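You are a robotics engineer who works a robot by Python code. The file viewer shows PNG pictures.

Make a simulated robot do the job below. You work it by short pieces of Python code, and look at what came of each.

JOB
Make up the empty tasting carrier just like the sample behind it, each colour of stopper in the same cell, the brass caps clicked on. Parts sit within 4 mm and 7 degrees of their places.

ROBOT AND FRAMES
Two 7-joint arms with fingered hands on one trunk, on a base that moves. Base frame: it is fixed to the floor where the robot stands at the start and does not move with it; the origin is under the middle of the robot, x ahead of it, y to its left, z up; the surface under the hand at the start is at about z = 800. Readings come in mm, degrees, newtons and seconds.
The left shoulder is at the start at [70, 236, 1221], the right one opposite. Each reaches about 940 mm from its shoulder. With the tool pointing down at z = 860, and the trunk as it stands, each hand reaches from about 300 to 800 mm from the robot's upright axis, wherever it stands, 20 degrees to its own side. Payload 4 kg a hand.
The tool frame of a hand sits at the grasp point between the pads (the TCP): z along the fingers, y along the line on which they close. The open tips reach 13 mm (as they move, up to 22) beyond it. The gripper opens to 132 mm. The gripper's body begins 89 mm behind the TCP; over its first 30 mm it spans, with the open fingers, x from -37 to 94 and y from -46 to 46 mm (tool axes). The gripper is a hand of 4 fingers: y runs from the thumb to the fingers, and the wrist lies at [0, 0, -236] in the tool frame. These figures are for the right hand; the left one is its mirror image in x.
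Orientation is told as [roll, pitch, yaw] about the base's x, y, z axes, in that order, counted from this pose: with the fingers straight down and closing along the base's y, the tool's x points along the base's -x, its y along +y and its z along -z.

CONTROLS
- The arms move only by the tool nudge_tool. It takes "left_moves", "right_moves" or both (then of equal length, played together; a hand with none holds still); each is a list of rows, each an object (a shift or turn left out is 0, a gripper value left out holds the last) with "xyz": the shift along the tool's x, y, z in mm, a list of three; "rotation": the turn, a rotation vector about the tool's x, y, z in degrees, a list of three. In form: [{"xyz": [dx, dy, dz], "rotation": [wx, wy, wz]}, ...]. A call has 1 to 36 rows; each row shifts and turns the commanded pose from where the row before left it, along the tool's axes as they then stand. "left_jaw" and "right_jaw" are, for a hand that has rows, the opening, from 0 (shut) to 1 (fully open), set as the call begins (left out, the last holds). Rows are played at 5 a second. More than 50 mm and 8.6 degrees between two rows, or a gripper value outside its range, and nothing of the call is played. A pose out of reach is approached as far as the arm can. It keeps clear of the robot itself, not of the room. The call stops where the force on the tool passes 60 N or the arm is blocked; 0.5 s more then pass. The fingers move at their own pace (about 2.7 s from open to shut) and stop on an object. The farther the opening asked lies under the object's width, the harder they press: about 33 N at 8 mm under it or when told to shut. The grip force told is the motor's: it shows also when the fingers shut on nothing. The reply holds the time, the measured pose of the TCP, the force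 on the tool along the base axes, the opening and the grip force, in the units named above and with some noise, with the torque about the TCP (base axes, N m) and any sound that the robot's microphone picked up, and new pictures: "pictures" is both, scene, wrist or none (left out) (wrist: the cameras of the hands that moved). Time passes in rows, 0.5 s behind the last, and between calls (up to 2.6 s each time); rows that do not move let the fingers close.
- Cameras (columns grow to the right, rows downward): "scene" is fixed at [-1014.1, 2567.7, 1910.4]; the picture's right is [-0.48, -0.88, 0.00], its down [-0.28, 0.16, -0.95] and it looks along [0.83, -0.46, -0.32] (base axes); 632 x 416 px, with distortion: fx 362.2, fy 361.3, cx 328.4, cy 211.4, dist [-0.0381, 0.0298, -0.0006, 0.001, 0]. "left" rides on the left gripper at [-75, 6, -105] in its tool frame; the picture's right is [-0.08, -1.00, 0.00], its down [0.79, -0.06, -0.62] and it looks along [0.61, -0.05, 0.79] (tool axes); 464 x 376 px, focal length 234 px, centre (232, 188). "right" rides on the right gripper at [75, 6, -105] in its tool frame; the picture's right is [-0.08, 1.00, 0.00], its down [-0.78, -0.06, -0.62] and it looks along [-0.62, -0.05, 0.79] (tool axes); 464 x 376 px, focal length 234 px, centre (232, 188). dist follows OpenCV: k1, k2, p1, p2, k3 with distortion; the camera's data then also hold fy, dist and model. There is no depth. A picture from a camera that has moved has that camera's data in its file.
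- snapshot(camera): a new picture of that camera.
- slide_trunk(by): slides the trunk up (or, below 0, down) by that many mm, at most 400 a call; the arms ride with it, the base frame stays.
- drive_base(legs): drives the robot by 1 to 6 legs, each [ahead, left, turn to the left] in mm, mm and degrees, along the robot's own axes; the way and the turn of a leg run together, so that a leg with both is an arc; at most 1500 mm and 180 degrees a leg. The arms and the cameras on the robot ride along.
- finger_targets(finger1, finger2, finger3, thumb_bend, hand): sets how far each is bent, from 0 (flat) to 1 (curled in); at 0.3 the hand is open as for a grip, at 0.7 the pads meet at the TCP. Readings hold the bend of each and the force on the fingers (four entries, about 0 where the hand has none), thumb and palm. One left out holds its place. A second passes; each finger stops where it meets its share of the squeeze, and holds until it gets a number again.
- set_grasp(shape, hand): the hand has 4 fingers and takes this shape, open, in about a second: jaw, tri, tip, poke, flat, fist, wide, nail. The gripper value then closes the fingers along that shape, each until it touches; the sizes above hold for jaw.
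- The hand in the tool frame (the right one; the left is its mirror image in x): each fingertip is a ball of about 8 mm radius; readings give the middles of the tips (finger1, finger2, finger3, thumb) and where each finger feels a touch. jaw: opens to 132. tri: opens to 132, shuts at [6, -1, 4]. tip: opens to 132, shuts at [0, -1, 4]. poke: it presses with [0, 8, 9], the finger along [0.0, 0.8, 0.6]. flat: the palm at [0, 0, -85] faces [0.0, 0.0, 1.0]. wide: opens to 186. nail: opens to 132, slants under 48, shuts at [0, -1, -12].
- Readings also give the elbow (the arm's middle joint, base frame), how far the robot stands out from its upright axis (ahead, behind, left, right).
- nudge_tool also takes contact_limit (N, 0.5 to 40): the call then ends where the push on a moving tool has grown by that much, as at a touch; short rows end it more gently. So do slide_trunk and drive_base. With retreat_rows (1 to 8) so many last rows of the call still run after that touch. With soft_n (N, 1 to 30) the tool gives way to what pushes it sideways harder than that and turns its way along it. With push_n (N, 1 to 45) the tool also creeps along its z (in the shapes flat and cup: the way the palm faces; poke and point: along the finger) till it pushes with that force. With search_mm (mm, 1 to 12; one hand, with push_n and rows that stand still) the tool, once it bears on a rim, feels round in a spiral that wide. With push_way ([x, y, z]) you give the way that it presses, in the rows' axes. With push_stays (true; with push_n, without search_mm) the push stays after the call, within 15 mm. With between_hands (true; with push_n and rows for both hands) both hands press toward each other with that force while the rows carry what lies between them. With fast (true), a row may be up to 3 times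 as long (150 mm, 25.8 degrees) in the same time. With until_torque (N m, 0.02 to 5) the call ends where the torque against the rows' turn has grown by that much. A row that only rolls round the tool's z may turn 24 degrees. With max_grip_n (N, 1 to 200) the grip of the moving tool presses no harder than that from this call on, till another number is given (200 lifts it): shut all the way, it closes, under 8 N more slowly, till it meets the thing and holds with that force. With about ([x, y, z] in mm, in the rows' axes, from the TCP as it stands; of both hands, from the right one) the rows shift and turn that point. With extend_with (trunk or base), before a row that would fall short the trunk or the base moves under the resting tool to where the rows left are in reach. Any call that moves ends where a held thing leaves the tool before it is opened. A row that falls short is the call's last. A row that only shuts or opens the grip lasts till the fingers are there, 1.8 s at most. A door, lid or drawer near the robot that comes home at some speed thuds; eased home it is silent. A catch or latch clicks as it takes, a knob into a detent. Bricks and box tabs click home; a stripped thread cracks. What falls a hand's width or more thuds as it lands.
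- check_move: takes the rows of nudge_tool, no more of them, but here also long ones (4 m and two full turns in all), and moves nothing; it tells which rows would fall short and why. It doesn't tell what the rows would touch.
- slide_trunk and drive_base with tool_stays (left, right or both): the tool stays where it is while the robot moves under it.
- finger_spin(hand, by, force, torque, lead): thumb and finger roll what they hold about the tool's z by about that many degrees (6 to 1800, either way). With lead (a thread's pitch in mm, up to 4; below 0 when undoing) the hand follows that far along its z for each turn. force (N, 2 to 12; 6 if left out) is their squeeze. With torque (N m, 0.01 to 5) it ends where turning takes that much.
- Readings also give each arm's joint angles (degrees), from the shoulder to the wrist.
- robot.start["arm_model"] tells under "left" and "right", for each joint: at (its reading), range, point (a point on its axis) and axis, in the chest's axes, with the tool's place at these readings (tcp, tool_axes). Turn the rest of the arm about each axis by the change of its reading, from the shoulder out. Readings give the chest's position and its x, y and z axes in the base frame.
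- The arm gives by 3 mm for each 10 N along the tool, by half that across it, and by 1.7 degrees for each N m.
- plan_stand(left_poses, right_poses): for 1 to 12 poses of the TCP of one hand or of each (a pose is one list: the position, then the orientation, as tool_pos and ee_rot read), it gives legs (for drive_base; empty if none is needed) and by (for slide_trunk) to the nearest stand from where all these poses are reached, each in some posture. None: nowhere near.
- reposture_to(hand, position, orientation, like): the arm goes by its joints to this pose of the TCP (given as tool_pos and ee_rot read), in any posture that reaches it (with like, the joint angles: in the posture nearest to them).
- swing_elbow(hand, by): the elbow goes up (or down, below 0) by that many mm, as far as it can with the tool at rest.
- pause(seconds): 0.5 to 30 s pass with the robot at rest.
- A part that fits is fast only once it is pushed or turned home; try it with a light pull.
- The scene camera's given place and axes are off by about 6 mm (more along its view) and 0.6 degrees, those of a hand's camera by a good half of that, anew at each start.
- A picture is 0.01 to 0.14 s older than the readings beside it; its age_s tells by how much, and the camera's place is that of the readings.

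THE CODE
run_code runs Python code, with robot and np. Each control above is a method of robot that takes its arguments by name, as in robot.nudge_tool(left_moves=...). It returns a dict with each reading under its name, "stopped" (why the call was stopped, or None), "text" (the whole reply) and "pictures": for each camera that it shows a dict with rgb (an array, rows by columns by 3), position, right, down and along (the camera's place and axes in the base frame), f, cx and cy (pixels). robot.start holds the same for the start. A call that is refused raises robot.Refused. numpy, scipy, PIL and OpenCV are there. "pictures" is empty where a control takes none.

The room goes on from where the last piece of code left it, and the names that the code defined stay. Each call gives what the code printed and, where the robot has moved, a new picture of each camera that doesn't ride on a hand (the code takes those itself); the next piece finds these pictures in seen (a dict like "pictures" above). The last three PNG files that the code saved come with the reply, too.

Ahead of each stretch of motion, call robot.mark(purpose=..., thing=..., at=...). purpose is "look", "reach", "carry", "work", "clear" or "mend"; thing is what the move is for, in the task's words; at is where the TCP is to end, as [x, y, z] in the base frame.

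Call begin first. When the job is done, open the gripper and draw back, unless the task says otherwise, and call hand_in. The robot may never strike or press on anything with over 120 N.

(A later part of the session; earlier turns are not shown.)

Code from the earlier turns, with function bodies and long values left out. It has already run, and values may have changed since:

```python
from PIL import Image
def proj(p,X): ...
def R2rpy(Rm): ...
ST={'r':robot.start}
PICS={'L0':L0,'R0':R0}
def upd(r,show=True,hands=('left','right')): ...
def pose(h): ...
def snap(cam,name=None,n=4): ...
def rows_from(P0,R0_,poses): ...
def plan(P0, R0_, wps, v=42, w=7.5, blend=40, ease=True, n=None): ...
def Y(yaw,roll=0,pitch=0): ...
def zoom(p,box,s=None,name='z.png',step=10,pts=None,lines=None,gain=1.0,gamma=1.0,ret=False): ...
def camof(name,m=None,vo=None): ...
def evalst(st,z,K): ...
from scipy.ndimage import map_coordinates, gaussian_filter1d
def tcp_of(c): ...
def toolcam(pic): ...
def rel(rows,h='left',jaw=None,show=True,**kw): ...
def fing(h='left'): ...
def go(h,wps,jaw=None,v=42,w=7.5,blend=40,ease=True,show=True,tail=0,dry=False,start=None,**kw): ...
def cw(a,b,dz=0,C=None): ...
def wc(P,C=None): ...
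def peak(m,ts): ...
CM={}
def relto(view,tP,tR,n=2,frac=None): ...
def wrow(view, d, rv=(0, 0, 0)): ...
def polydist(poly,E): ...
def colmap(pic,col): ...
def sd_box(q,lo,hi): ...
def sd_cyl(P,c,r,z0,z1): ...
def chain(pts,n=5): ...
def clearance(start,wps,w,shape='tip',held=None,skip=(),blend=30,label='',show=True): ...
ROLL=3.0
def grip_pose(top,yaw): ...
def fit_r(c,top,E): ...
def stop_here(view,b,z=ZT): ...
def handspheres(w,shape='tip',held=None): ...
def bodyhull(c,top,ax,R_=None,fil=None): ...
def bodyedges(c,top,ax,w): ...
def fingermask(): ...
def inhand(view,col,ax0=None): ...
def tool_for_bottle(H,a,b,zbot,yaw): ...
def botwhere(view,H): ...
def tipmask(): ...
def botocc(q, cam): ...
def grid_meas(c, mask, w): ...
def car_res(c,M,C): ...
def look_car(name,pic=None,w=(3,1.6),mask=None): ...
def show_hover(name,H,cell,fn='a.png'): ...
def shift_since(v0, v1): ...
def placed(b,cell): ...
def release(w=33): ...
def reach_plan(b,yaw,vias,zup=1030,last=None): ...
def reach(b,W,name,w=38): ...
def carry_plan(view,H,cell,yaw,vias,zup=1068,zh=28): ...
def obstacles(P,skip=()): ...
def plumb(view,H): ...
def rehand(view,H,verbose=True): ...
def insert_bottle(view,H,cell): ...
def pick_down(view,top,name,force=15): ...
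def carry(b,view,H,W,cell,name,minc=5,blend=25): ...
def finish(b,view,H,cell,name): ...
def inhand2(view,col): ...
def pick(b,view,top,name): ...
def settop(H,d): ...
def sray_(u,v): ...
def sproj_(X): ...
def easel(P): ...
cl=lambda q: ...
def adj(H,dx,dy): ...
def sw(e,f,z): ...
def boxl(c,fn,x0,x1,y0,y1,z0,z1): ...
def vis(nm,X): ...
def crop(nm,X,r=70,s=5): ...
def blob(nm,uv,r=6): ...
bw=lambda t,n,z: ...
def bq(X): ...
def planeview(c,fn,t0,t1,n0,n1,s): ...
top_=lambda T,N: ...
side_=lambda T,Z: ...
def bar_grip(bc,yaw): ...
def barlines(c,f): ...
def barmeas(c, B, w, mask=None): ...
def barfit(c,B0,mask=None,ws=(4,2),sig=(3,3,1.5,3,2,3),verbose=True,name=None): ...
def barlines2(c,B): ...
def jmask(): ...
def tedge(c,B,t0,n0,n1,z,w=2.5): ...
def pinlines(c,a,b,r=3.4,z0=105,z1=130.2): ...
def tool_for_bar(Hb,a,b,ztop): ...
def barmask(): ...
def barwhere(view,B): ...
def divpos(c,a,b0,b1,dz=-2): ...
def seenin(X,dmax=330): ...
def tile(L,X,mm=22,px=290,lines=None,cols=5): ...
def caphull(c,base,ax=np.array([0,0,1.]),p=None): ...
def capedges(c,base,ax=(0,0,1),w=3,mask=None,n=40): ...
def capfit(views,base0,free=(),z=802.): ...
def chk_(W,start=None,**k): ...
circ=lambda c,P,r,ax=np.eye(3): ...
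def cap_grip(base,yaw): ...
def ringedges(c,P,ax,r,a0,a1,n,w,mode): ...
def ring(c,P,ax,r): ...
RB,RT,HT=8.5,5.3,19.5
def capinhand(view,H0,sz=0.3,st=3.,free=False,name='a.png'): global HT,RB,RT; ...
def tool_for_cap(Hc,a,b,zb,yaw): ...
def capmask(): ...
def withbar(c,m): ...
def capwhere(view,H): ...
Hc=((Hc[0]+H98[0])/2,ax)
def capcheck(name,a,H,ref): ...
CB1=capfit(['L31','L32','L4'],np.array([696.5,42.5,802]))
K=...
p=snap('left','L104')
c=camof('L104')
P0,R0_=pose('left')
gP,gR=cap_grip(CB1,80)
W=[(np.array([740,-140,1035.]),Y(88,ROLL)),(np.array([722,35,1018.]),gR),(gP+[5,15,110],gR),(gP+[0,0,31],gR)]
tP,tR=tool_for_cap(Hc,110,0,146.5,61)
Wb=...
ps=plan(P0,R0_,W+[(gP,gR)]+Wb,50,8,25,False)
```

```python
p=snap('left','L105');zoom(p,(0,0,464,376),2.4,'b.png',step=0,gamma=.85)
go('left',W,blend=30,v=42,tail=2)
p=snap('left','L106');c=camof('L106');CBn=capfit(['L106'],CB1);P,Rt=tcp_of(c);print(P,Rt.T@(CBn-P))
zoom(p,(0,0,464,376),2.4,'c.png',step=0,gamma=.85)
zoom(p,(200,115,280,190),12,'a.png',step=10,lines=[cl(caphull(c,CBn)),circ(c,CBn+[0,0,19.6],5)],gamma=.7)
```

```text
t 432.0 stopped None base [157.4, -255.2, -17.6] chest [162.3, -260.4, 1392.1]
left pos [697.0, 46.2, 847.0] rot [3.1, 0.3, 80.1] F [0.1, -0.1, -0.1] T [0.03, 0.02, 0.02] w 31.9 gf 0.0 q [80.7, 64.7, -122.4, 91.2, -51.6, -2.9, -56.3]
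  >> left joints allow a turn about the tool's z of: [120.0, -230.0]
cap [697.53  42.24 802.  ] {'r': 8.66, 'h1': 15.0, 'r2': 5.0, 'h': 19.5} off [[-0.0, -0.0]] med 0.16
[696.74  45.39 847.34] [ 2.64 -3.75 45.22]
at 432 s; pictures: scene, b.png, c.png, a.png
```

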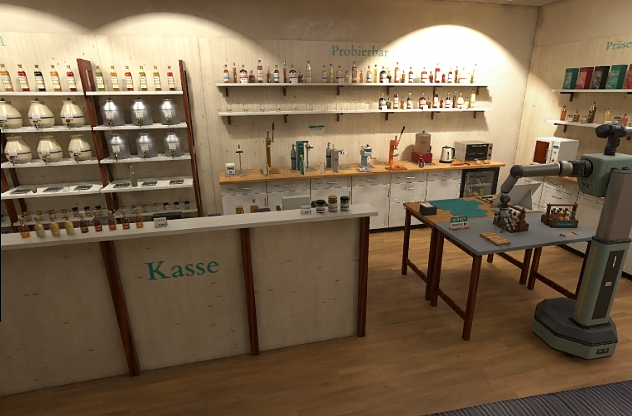

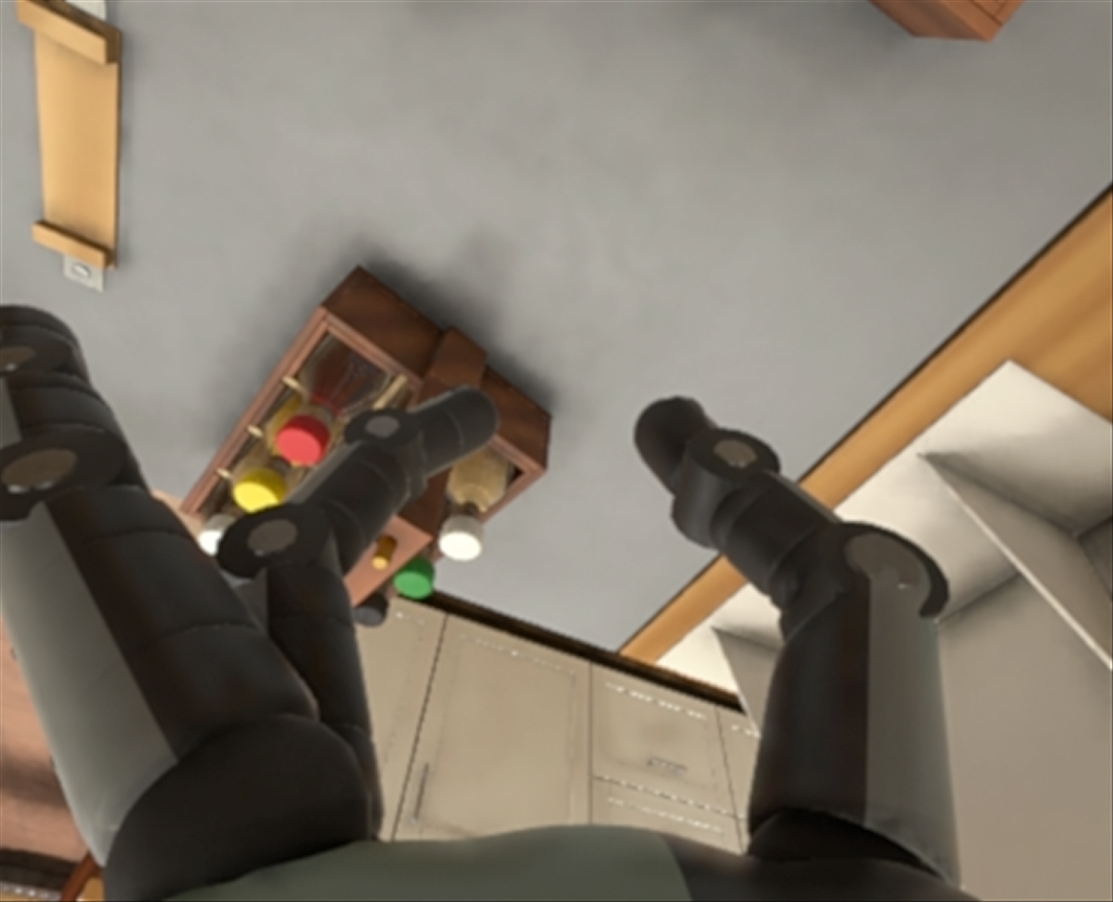

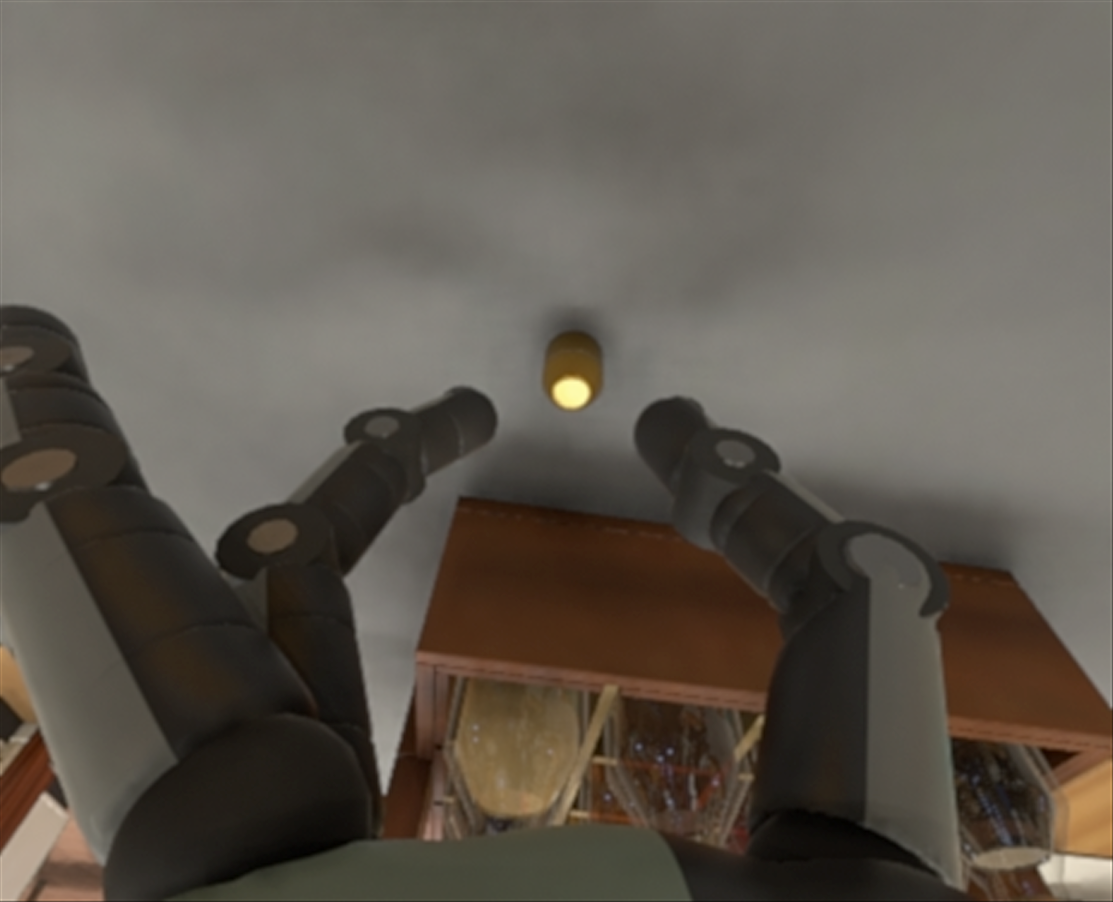

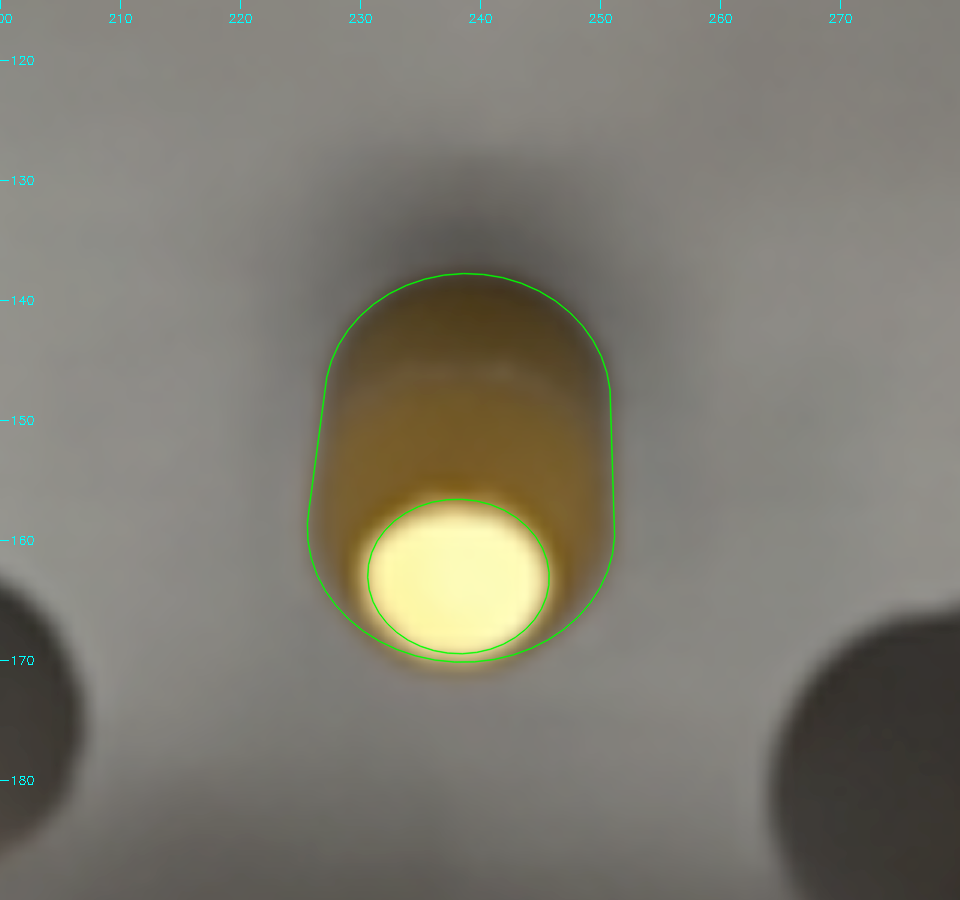

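```python
gP,gR=cap_grip(CBn,80);P,Rt=tcp_of(c);gP=gP+Rt@np.array([-0.5,0.2,-0.4]);rows=relto('L106',gP,gR,5);print(np.sum(rows,0).round(2))
t=robot.check_move(left_moves=[{'xyz':list(map(float,r[:3])),'rotation':list(map(float,r[3:]))} for r in rows])['text'];assert t.startswith('every row'),t
rel(rows,contact_limit=3);assert not ST['r']['stopped']
p=snap('left','L107');c=camof('L107');CBm=capfit(['L107'],CBn);P,Rt=tcp_of(c);o=Rt.T@(CBm+[0,0,10.5]-P);print(P,o)
if abs(o[0])<1.3 and abs(o[1]+1)<2 and 2<o[2]<6:
    rel([(0,0,0)]*4,jaw=0,max_grip_n=20);fing();print(ST['r']['left_touch'])
    p=snap('left','L108');tc=toolcam(p);ax=Rt.T@np.array([0,0,1.]);b0=Rt.T@(CBm-P);print(b0,ax)
    Hc=capinhand('L108',(b0,ax),sz=.2,st=1.5)
```

```text
[ 2.35 -1.97 30.14  0.06 -0.4  -0.08]
t 433.7 stopped None base [157.4, -255.2, -17.6] chest [162.3, -260.1, 1391.3]
left pos [695.8, 43.7, 816.9] rot [3.0, -0.2, 80.1] F [0.0, 0.4, 0.9] T [-0.02, -0.02, -0.03] w 31.9 gf 0.0 q [75.2, 62.1, -120.2, 87.3, -48.9, -3.7, -57.0]
  >> left joints allow a turn about the tool's z of: [120.0, -240.0]
cap [698.04  44.45 802.  ] {'r': 8.66, 'h1': 15.0, 'r2': 5.0, 'h': 19.5} off [[0.0, -0.0]] med 0.17
[697.14  44.66 816.49] [ 0.07 -1.13  3.93]
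t 436.0 stopped None base [157.4, -255.2, -17.6] chest [162.4, -260.2, 1391.3]
left pos [695.8, 43.5, 816.8] rot [3.0, -0.2, 80.0] F [0.3, -0.3, -0.2] T [0.02, 0.0, -0.02] w 13.7 gf 19.5 q [75.2, 62.1, -120.2, 87.3, -48.9, -3.6, -57.0]
  >> left joints allow a turn about the tool's z of: [120.0, -240.0]
tips [[-22.9, 85.3, 0.7], [0.1, 13.0, 5.0], [23.7, 80.8, 1.6], [-0.2, -14.9, 3.0]] ff [0.0, 16.4, 0.0, 0.1, 17.0, 0.1] bend [0.19, 0.67, 0.23, 0.66]
[None, [1.2, 8.8, 4.5], None, [0.2, -8.6, 3.3]]
[ 0.1  -1.68 14.42] [-0.    0.05 -1.  ]
L108 cap base [ 1.53 -0.83 14.42] tilt change [ 2.6 -1.2] dims [ 8.56  5.05 19.59] n 20 24 med 0.13
at 436 s; pictures: scene, a.png
```

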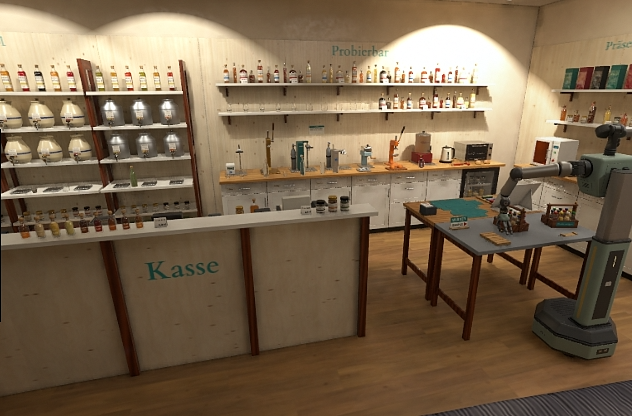

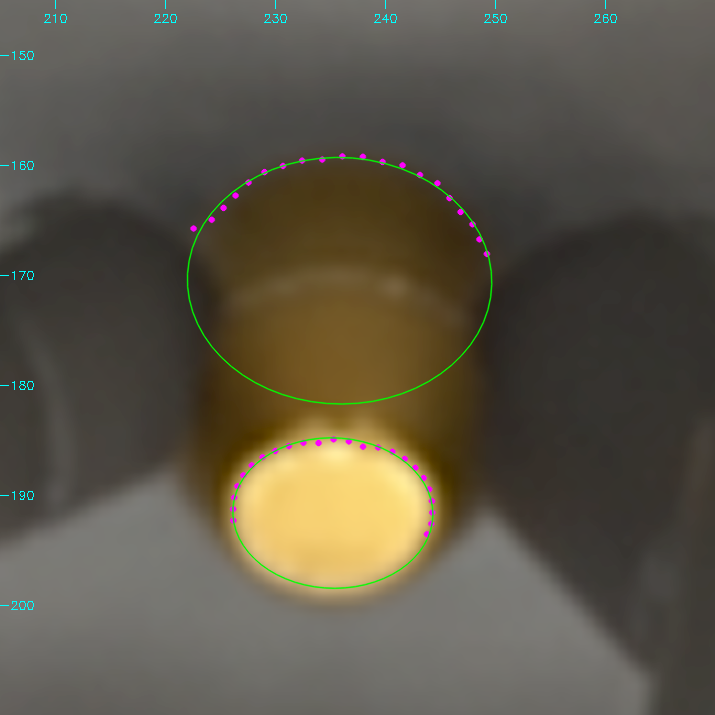

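```python
Hc=capinhand('L108',(np.array([0.7,-0.9,13.3]),ax),sz=.1,st=1.5,name=None);Hc=(Hc[0],ax)
P0,R0_=tcp_of(camof('L108'));tP,tR=tool_for_cap(Hc,110,0,146.5,61)
W=[(P0+[0,3,40],R0_),(P0+[6,12,120],R0_),(np.array([722,35,1025.]),R0_),(np.array([740,-130,1042.]),Y(74,ROLL)),(tP+[18,45,12],tR),(tP,tR)]
heldc=[(*(Hc[0]+Hc[1]*z),8.6) for z in(8.6,12)]
assert clearance((P0,R0_),W,17,held=heldc,blend=25,skip=('table',))>8
robot.mark(purpose='carry',thing='brass cap',at=[float(a) for a in tP-[0,0,28]])
go('left',W,start=(P0,R0_),blend=25,v=40,tail=2);fing()
p=snap('left','L109');look_car('L109',pic=p,mask=withbar(camof('L109'),capmask()));c=camof('L109')
zoom(p,(0,0,464,376),2.4,'b.png',step=0,pts=[m[3] for m in CM['L109']])
zoom(p,(190,110,290,210),10,'c.png',step=10,lines=pinlines(c,110,0,3.5,118.6,131.2),gamma=.8)
H2=capinhand('L109',Hc,sz=.2,st=2);capwhere('L109',H2);capwhere('L109',Hc)
```

```text
L108 cap base [ 0.29 -0.89 13.3 ] tilt change [ 3.5 -0.7] dims [ 8.11  5.   19.59] n 20 24 med 0.12
 clearance {}
t 441.2 stopped None base [157.4, -255.2, -17.6] chest [161.7, -262.2, 1388.4]
left pos [628.3, -450.0, 1024.4] rot [2.9, -0.3, 61.3] F [-0.5, -0.1, -0.3] T [0.01, -0.01, 0.01] w 13.7 gf 14.1 q [99.2, 0.2, -112.7, 83.1, -69.7, 14.3, -18.0]
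  >> left joints allow a turn about the tool's z of: [170.0, -190.0]
tips [[-22.4, 77.6, 4.5], [0.1, 13.0, 5.0], [23.1, 78.8, 3.5], [-0.2, -14.9, 3.0]] ff [0.0, 13.1, 0.0, 0.0, 13.6, 0.0] bend [0.26, 0.67, 0.27, 0.66]
L109 n [6, 10] med 0.07 voff [-0.07  0.58 -0.51 -0.01 -0.    0.  ]
L109 cap base [ 1.15 -0.87 13.3 ] tilt change [ 0.8 -1.4] dims [ 8.56  5.02 19.59] n 20 24 med 0.08
cap base [107.14   0.69 144.97] top [106.82   1.19 164.55]
cap base [108.     0.71 144.97] top [107.96   0.73 164.56]
at 441 s; pictures: scene, b.png, c.png, a.png
```

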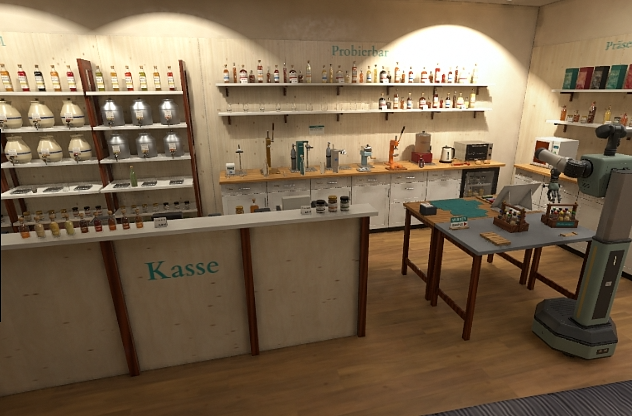

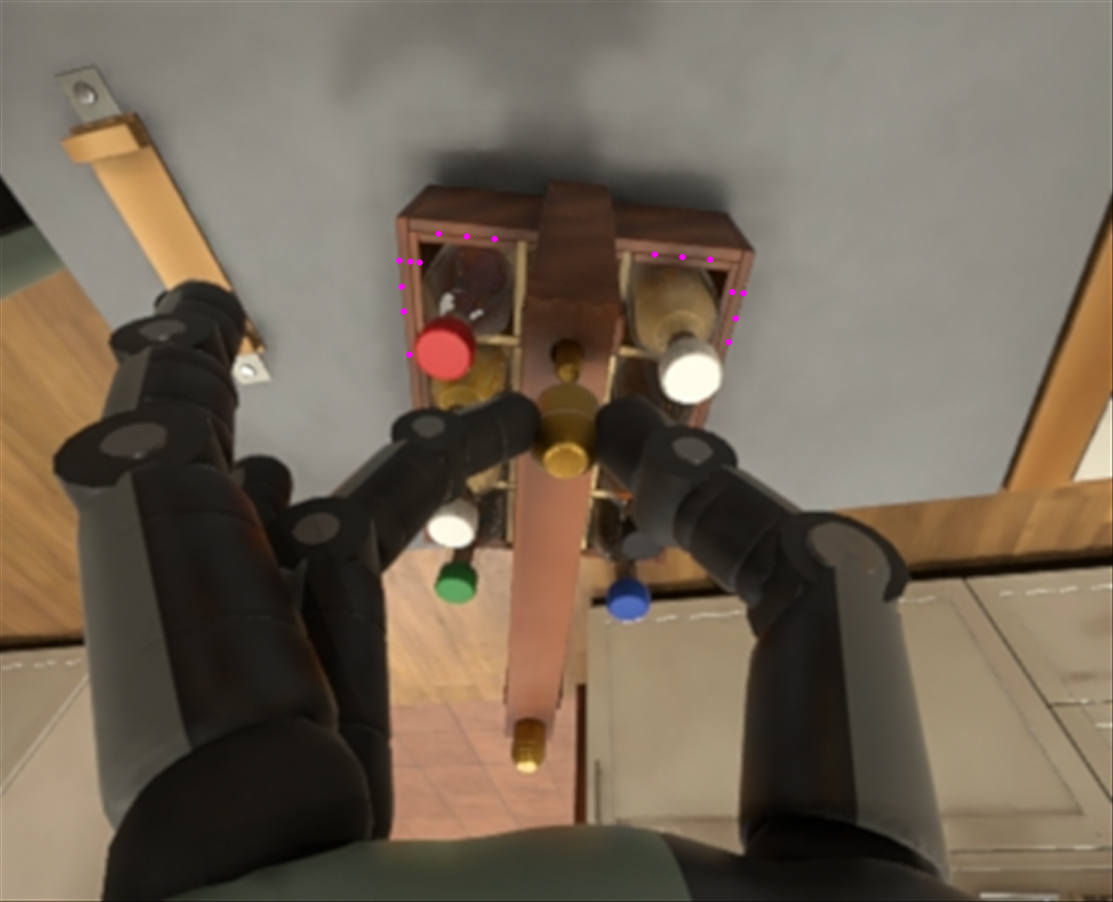

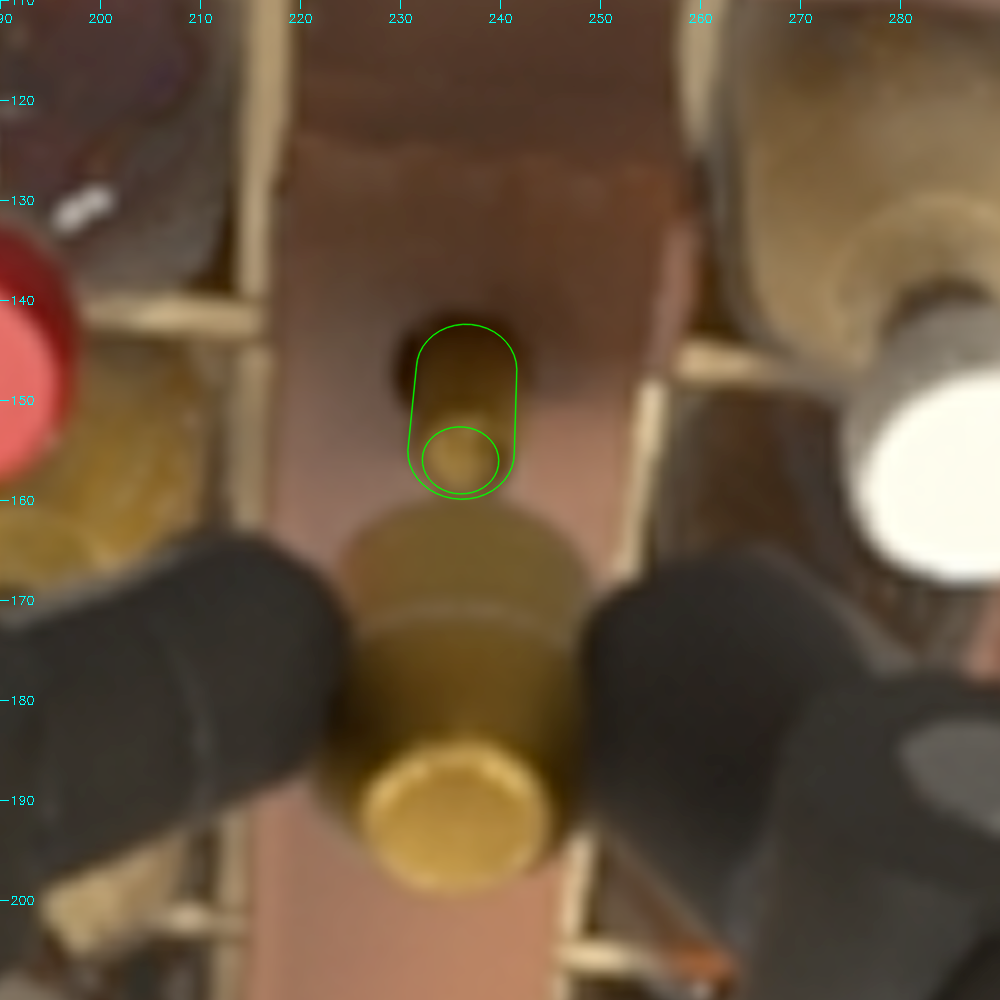

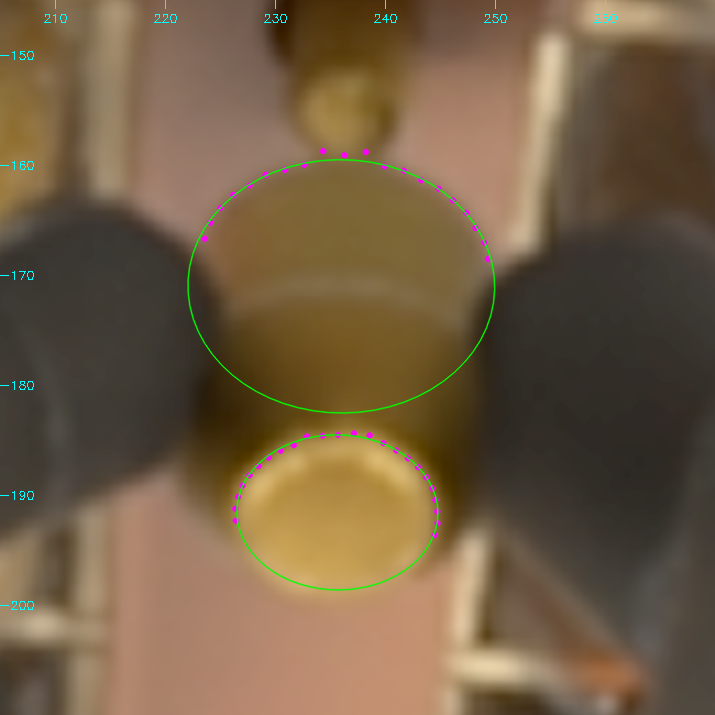

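```python
Hc=(H2[0],(H2[1]+ax)/np.linalg.norm(H2[1]+ax))
rel([wrow('L109',(1.4,-0.4,-4)),wrow('L109',(0.8,-0.2,-4)),wrow('L109',(0,0,-2.2))],contact_limit=2)
p=snap('left','L110');look_car('L110',pic=p,mask=withbar(camof('L110'),capmask()));c=camof('L110');H2=capinhand('L110',Hc,sz=.2,st=2,name=None);capwhere('L110',H2);b,t=capwhere('L110',Hc)
zoom(p,(190,110,290,210),10,'a.png',step=10,lines=pinlines(c,110,0,3.5,118.6,131.2)+[cl(ring(toolcam(p),*Hc,RB))],gamma=.7)
```

```text
t 442.3 stopped None base [157.4, -255.2, -17.6] chest [161.6, -262.2, 1388.4]
left pos [627.4, -447.3, 1013.6] rot [2.9, -0.3, 61.3] F [0.3, -0.1, 0.3] T [-0.03, 0.0, -0.01] w 13.7 gf 13.7 q [98.2, 0.4, -113.3, 83.1, -69.0, 13.4, -18.2]
  >> left joints allow a turn about the tool's z of: [170.0, -190.0]
L110 n [6, 9] med 0.06 voff [ 0.82 -0.13 -0.12  0.    0.01 -0.  ]
L110 cap base [-0.02 -1.03 13.29] tilt change [ 3.4 -0.2] dims [ 8.14  5.01 19.59] n 20 24 med 0.16
cap base [110.64  -0.43 134.86] top [109.29  -0.09 154.4 ]
cap base [109.46  -0.58 134.85] top [109.26  -0.32 154.44]
at 442 s; pictures: scene, a.png
```

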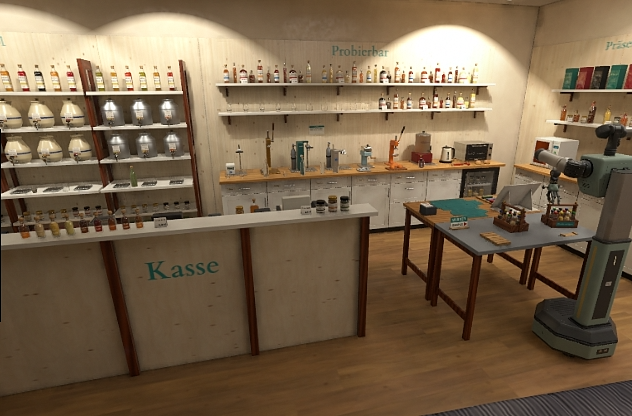

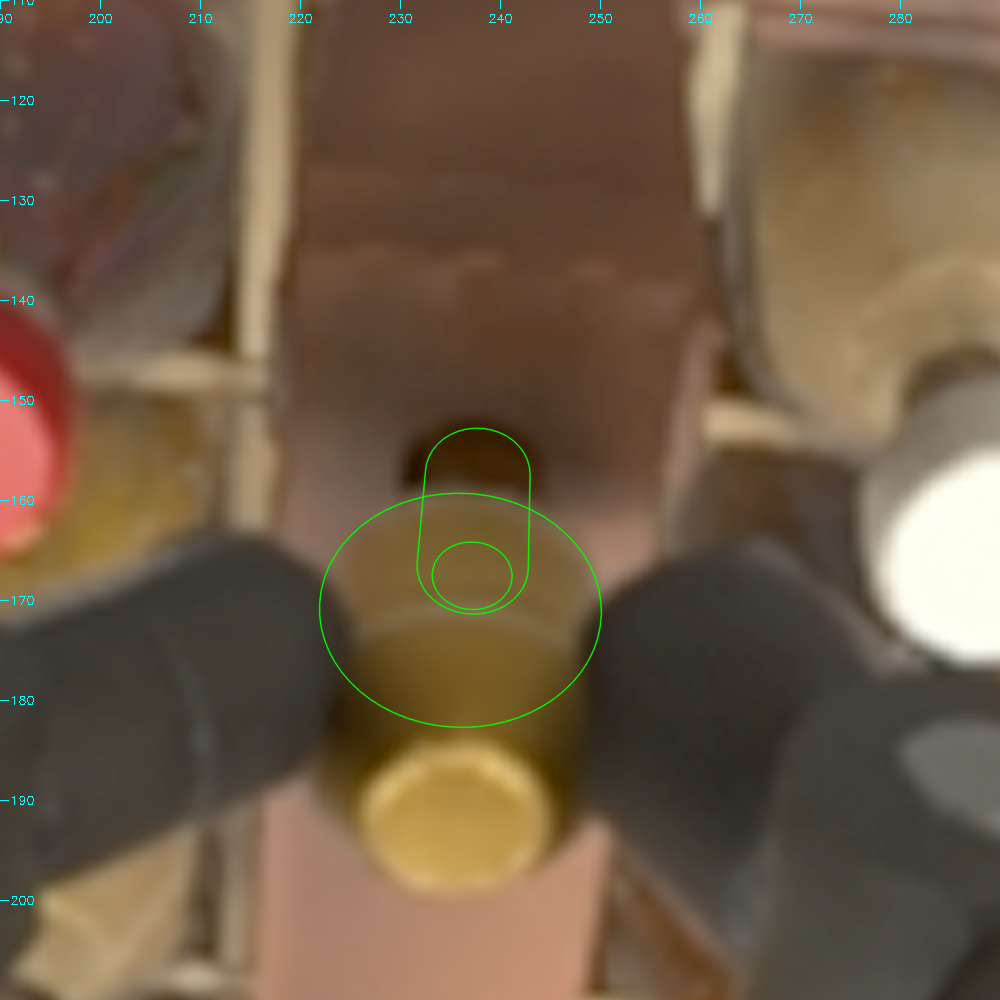

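```python
rel([wrow('L110',(0.5,0.3,-1.5))]+[wrow('L110',(0,0,-1.5))]*9,contact_limit=3);fing()
H2=capcheck('L111',110,Hc,'L110');capwhere('L111',Hc)
```

```text
t 443.7 stopped stopped in row 5 (left hand): the force on the tool changed by as much as was asked; the commanded pose now lies on the row's line, as far along as the tool got base [157.4, -255.2, -17.6] chest [161.9, -262.2, 1388.3]
left pos [629.3, -446.5, 1011.2] rot [3.0, -0.3, 61.3] F [-0.4, 0.3, 0.6] T [0.0, 0.01, 0.0] w 13.5 gf 12.7 q [98.0, 0.4, -113.4, 82.8, -68.9, 13.3, -18.4]
  >> left joints allow a turn about the tool's z of: [170.0, -190.0]
  >> stopped in row 5 (left hand): the force on the tool changed by as much as was asked; the commanded pose now lies on the row's line, as far along as the tool got
tips [[-22.4, 77.6, 4.5], [0.8, 12.7, 5.2], [23.1, 78.8, 3.5], [-0.2, -14.9, 3.0]] ff [0.0, 10.6, 0.0, 0.1, 10.5, 0.0] bend [0.26, 0.68, 0.27, 0.66]
L111 n [6, 10] med 0.06 voff [ 0.23  0.39  0.16 -0.01  0.01 -0.  ]
L111 cap base [ 1.47 -1.73 13.21] tilt change [7.1 2.7] dims [ 8.52  5.09 19.59] n 20 24 med 0.13
cap base [109.99   0.89 132.15] top [107.39   0.24 151.56]
cap base [110.31   0.03 132.11] top [110.11   0.29 151.7 ]
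at 444 s; pictures: scene, a.png
```

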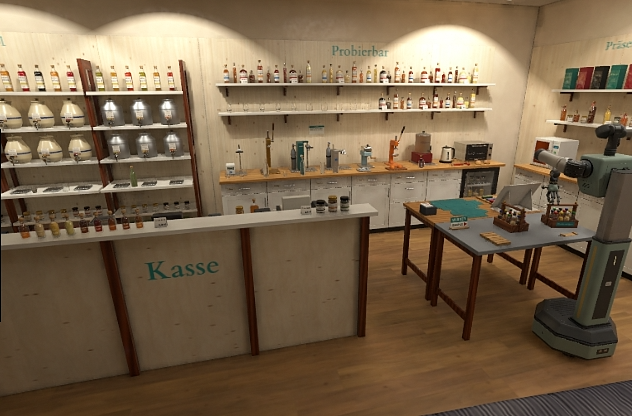

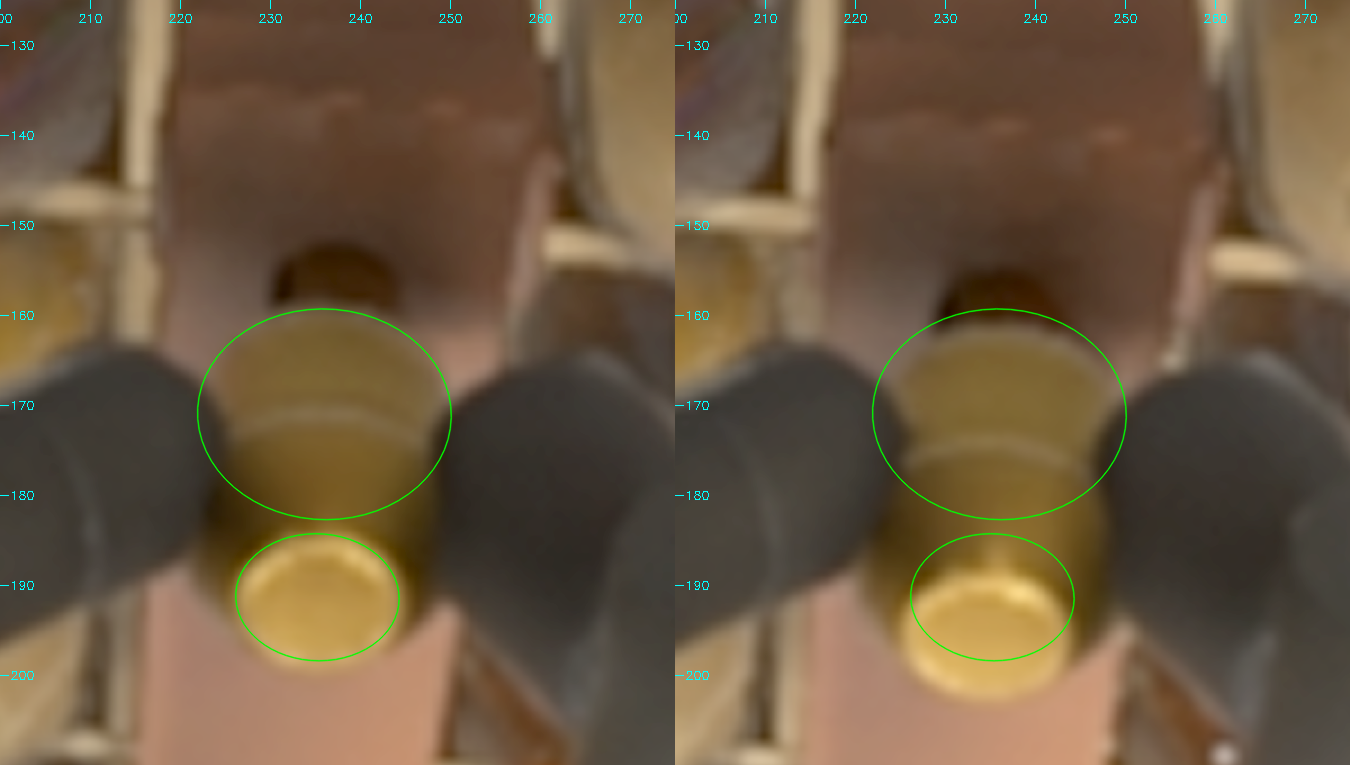

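```python
print(ST['r']['left_touch'],ST['r']['left_fingertips'])
r=upd(robot.pause(seconds=0.5),True,('left',));fing();print(ST['r']['left_touch'])
p=snap('left','L112');look_car('L112',pic=p,mask=withbar(camof('L112'),capmask()))
def vlines(nm,u0=233,u1=239):
    g=PICS[nm]['rgb'].astype(float)[:,u0:u1].mean(1);vs=np.arange(150,205,.1);return vs,np.stack([map_coordinates(g[:,k],[vs],order=3) for k in range(3)],1)
for nm in('L107','L108','L109','L110','L111','L112','L95','L97','L98','L101'):
    vs,pr=vlines(nm);d1=gaussian_filter1d(pr.sum(1),5,order=1);d2=-gaussian_filter1d(pr[:,2],6,order=2)
    sel=lambda a,b:(vs>a)&(vs<b);k=sel(178,192);vt=peak(d1[k],vs[k])[0];k=sel(vt-16.5,vt-11.5);vg=peak(d2[k],vs[k])[0];print(nm,'top edge',round(vt,2),'groove',None if vg is None else round(vg,2),None if vg is None else round(vt-vg,2))
Image.fromarray(np.hstack([zoom(PICS[n],(215,150,257,206),11,step=5,gamma=.7,ret=True) for n in('L109','L111','L112')])).save('a.png')
```

```text
[None, [2.0, 7.9, 2.3], None, [1.9, -9.3, 2.9]] [[-22.4, 77.6, 4.5], [0.8, 12.7, 5.2], [23.1, 78.8, 3.5], [-0.2, -14.9, 3.0]]
t 444.2 stopped None base [157.4, -255.2, -17.6] chest [161.7, -262.2, 1388.4]
left pos [629.2, -446.6, 1011.5] rot [3.0, -0.3, 61.2] F [0.0, 0.3, 0.1] T [-0.02, -0.02, -0.02] w 13.4 gf 9.2 q [98.0, 0.4, -113.4, 82.8, -68.9, 13.3, -18.4]
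tips [[-23.6, 77.3, 4.7], [0.7, 13.3, 5.3], [23.9, 76.7, 4.8], [-0.2, -14.9, 3.0]] ff [0.1, 8.0, 0.0, 0.0, 7.9, 0.0] bend [0.27, 0.67, 0.27, 0.66]
[None, [1.2, 8.4, 3.6], None, [2.5, -9.4, 2.0]]
L112 n [6, 9] med 0.04 voff [ 0.28  0.33  0.02 -0.    0.01 -0.  ]
L107 top edge 182.39 groove 167.96 14.44
L108 top edge 185.11 groove 170.08 15.03
L109 top edge 184.5 groove 170.98 13.53
L110 top edge 184.54 groove 171.02 13.52
L111 top edge 188.98 groove 174.13 14.85
L112 top edge 188.7 groove 174.0 14.7
L95 top edge 180.28 groove 166.24 14.04
L97 top edge 183.09 groove 169.06 14.03
L98 top edge 183.45 groove 169.15 14.29
L101 top edge 184.31 groove 169.95 14.36
at 444 s; pictures: scene, a.png
```

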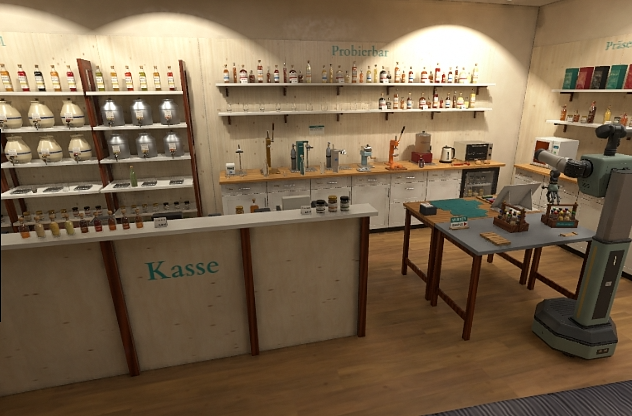

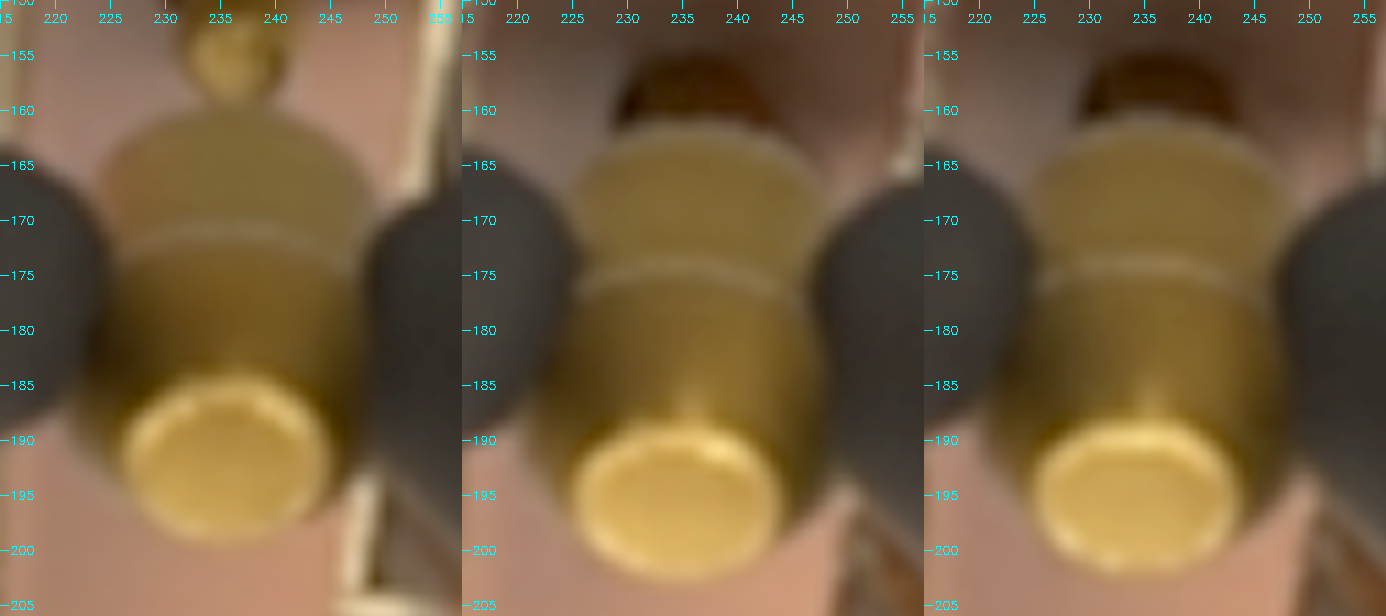

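```python
PINL=np.array([110.0,-0.15,130.3])
H3=capinhand('L112',(np.array([2.6,-1.4,15.1]),H2[1]),sz=.02,st=1.5,name='b.png');b,t=capwhere('L112',H3)
axl=H3[1]*0.85+ax*0.15;axl[1]=(H3[1][1]+ax[1])/2;axl/=np.linalg.norm(axl);H3=(H3[0]+[0,0.2,0],axl);b,t=capwhere('L112',H3)
tP,tR=tool_for_cap(H3,b[0]+(PINL[0]-b[0])*.8,b[1]+(PINL[1]-b[1])*.8,134.0,61);print(R2rpy(tR))
P0,R0_=tcp_of(camof('L112'));ps=[(P0+[0,0,2.5],R0_)]+plan(P0+[0,0,2.5],R0_,[(tP,tR)],n=3,ease=False)
for P_,R_ in ps:print(wc(P_+R_@H3[0]).round(2))
rowsC=[tuple(r['xyz'])+tuple(r['rotation']) for r in rows_from(P0,R0_,ps)];print(np.round(rowsC,2))
```

```text
L112 cap base [ 2.24 -1.5  15.1 ] tilt change [ 1.6 -0.6] dims [ 8.56  5.15 19.59] n 20 24 med 0.13
cap base [109.18   0.52 130.55] top [106.05   0.08 149.89]
cap base [109.18   0.32 130.56] top [106.51   0.11 149.97]
[ 3.69  7.48 61.04]
[109.18   0.32 133.06]
[109.39   0.19 133.34]
[109.61   0.07 133.66]
[109.84  -0.06 134.  ]
[[-0.01  0.13 -2.5   0.    0.    0.  ]
 [-0.9   0.07 -0.16 -0.22  2.59  0.24]
 [-0.89  0.07 -0.2  -0.22  2.59  0.24]
 [-0.88  0.08 -0.24 -0.22  2.59  0.24]]
at 444 s; pictures: b.png
```

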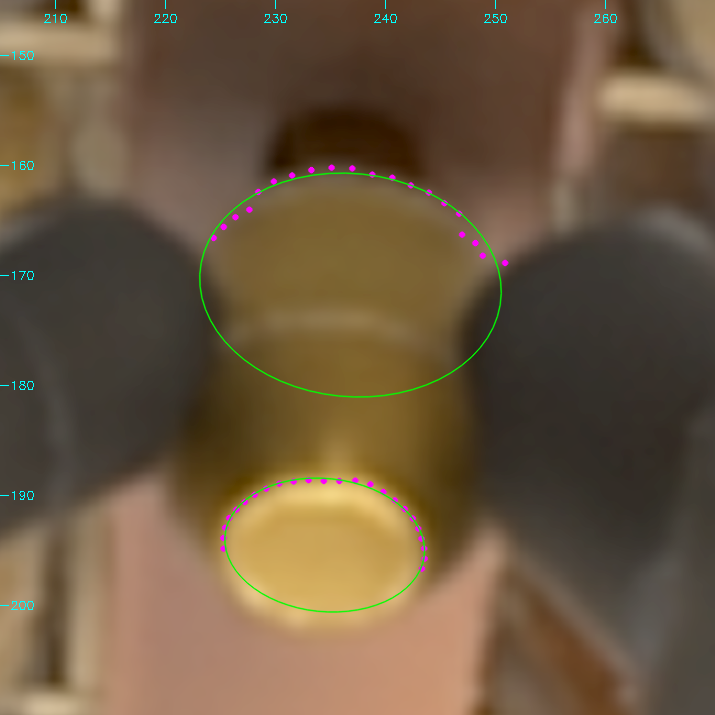

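```python
def baseedge(nm):
    vs,pr=vlines(nm,234,239);d1=gaussian_filter1d(pr.sum(1),5,order=1);k=(vs>155)&(vs<164);return peak(d1[k],vs[k])[0]
print(baseedge('L110'),baseedge('L111'),baseedge('L112'))
tc=toolcam(PICS['L109']);H109=capinhand('L109',(np.array([2.3,-.9,15.1]),ax),sz=.02,st=2,name=None);v109=ring(tc,*H109,8.56)[:,1].min();vtrue=v109+baseedge('L112')-baseedge('L110');print(v109,vtrue)
for _ in range(4):
    dv=vtrue-ring(tc,*H3,8.56)[:,1].min();H3=(H3[0]+[dv/1.3,0,0],H3[1])
print(H3);b,t=capwhere('L112',H3)
tP,tR=tool_for_cap(H3,b[0]+(PINL[0]-b[0])*.8,b[1]+(PINL[1]-b[1])*.8,134.0,61)
ps=[(P0+[0,0,2.5],R0_)]+plan(P0+[0,0,2.5],R0_,[(tP,tR)],n=3,ease=False)
robot.mark(purpose='mend',thing='brass cap',at=[float(a) for a in tP])
rel([tuple(r['xyz'])+tuple(r['rotation']) for r in rows_from(P0,R0_,ps)]+[(0,0,0)],contact_limit=2);fing()
p=snap('left','L113');look_car('L113',pic=p,mask=withbar(camof('L113'),capmask()));c=camof('L113');b,t=capwhere('L113',H3)
def marks(nm):
    vs,pr=vlines(nm);d1=gaussian_filter1d(pr.sum(1),5,order=1);d2=-gaussian_filter1d(pr[:,2],6,order=2);sel=lambda a,b:(vs>a)&(vs<b);k=sel(178,195);vt=peak(d1[k],vs[k])[0];k=sel(vt-16.5,vt-11.5);print(nm,'top edge',vt,'groove',peak(d2[k],vs[k])[0])
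marks('L112');marks('L113')
zoom(p,(190,120,290,215),10,'a.png',step=10,lines=pinlines(c,110,-.15,3.5,118.6,130.3)+[cl(ring(toolcam(p),*H3,8.56))],gamma=.7)
```

```text
158.69994792422355 161.00113199561582 160.25392966425997
L109 cap base [ 2.18 -1.01 15.1 ] tilt change [ 1.8 -1.5] dims [ 8.61  5.08 19.59] n 20 24 med 0.08
159.53771411030684 161.09169585034326
(array([ 2.67, -1.3 , 15.1 ]), array([ 0.13,  0.06, -0.99]))
cap base [108.74   0.32 130.56] top [106.07   0.11 149.97]
t 445.7 stopped None base [157.4, -255.2, -17.6] chest [161.6, -262.2, 1388.4]
left pos [630.0, -444.2, 1016.4] rot [4.0, 7.5, 61.0] F [-0.5, 0.5, -0.5] T [-0.04, 0.0, 0.04] w 13.4 gf 8.8 q [96.6, 7.2, -111.2, 86.1, -64.4, 14.2, -21.6]
  >> left joints allow a turn about the tool's z of: [170.0, -200.0]
tips [[-23.6, 77.3, 4.7], [0.7, 13.3, 5.3], [23.1, 77.3, 5.6], [-0.2, -14.9, 3.0]] ff [0.0, 7.9, 0.1, 0.0, 7.9, 0.0] bend [0.27, 0.67, 0.27, 0.66]
L113 n [6, 12] med 0.06 voff [-0.42 -0.07  0.34  0.   -0.01  0.  ]
cap base [109.34  -0.76 134.2 ] top [109.35  -0.63 153.79]
L112 top edge 188.70100032284304 groove 174.00450623309555
L113 top edge 188.70291684189507 groove 174.00261070572068
at 446 s; pictures: scene, a.png
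```

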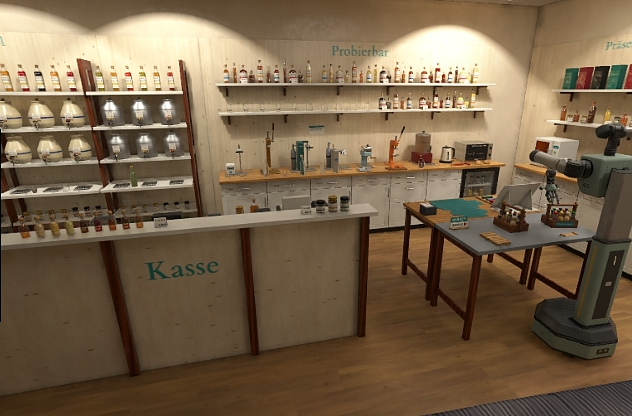

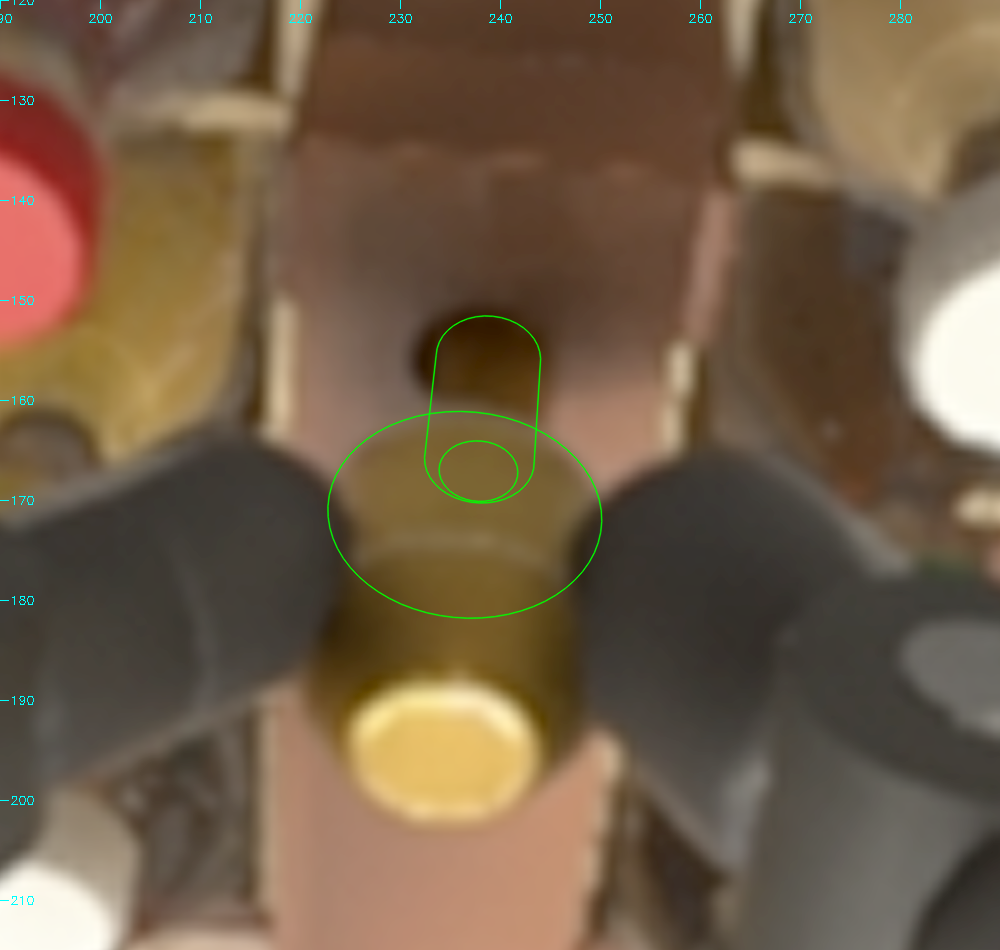

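```python
def edge_ab(c,axis,x0,o0,o1,z,w=2.5,sign=0):
    ts=np.arange(-w,w+.01,.05);T,N=np.meshgrid(x0+ts,np.linspace(o0,o1,10),indexing='ij');uv=proj(c,cw(T,N,z) if axis==0 else cw(N,T,z))
    pr=np.stack([map_coordinates(c['rgb'][...,k].astype(float),[uv[...,1],uv[...,0]],order=3).mean(1) for k in range(3)],1).sum(1);d=gaussian_filter1d(pr,6,order=1,mode='nearest')
    t,st=peak(abs(d) if sign==0 else sign*d,ts);return None if t is None else round(float(x0+t),2)
for nm in('L109','L110','L111','L112','L113'):
    c=camof(nm);print(nm,'end',edge_ab(c,0,126,-9,9,118.6,sign=-1),'hole near',edge_ab(c,0,114.7,-2,1,118.6,sign=1),'hole left',edge_ab(c,1,-5,110,111.5,118.6,sign=-1),'hole right',edge_ab(c,1,4.2,110,111.5,118.6,sign=1),'bar left',edge_ab(c,1,-13.4,104,114,118.6),'right',edge_ab(c,1,12.6,104,112,118.6))
ims=[planeview(camof(n),lambda T,N:cw(N[...,0],T[...,0],118.6),-17,17,98,130,11) for n in('L109','L110','L112','L113')];Image.fromarray(np.hstack(ims)).save('a.png')
Image.fromarray(planeview(camof('L109'),lambda T,N:cw(N[...,0],T[...,0],130.3),-10,10,100,120,30)).save('b.png')
```

```text
L109 end 125.84 hole near 114.34 hole left -5.0 hole right 4.74 bar left -13.97 right 12.35
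L110 end 125.8 hole near 114.14 hole left -5.07 hole right 4.5 bar left -14.0 right 13.98
L111 end 125.89 hole near 114.32 hole left -5.0 hole right 4.6 bar left -13.51 right 13.7
L112 end 125.91 hole near 114.15 hole left -4.99 hole right 4.49 bar left -13.62 right 13.9
L113 end 126.0 hole near 114.23 hole left -5.15 hole right 4.25 bar left -14.81 right 13.45
at 446 s; pictures: a.png, b.png
```

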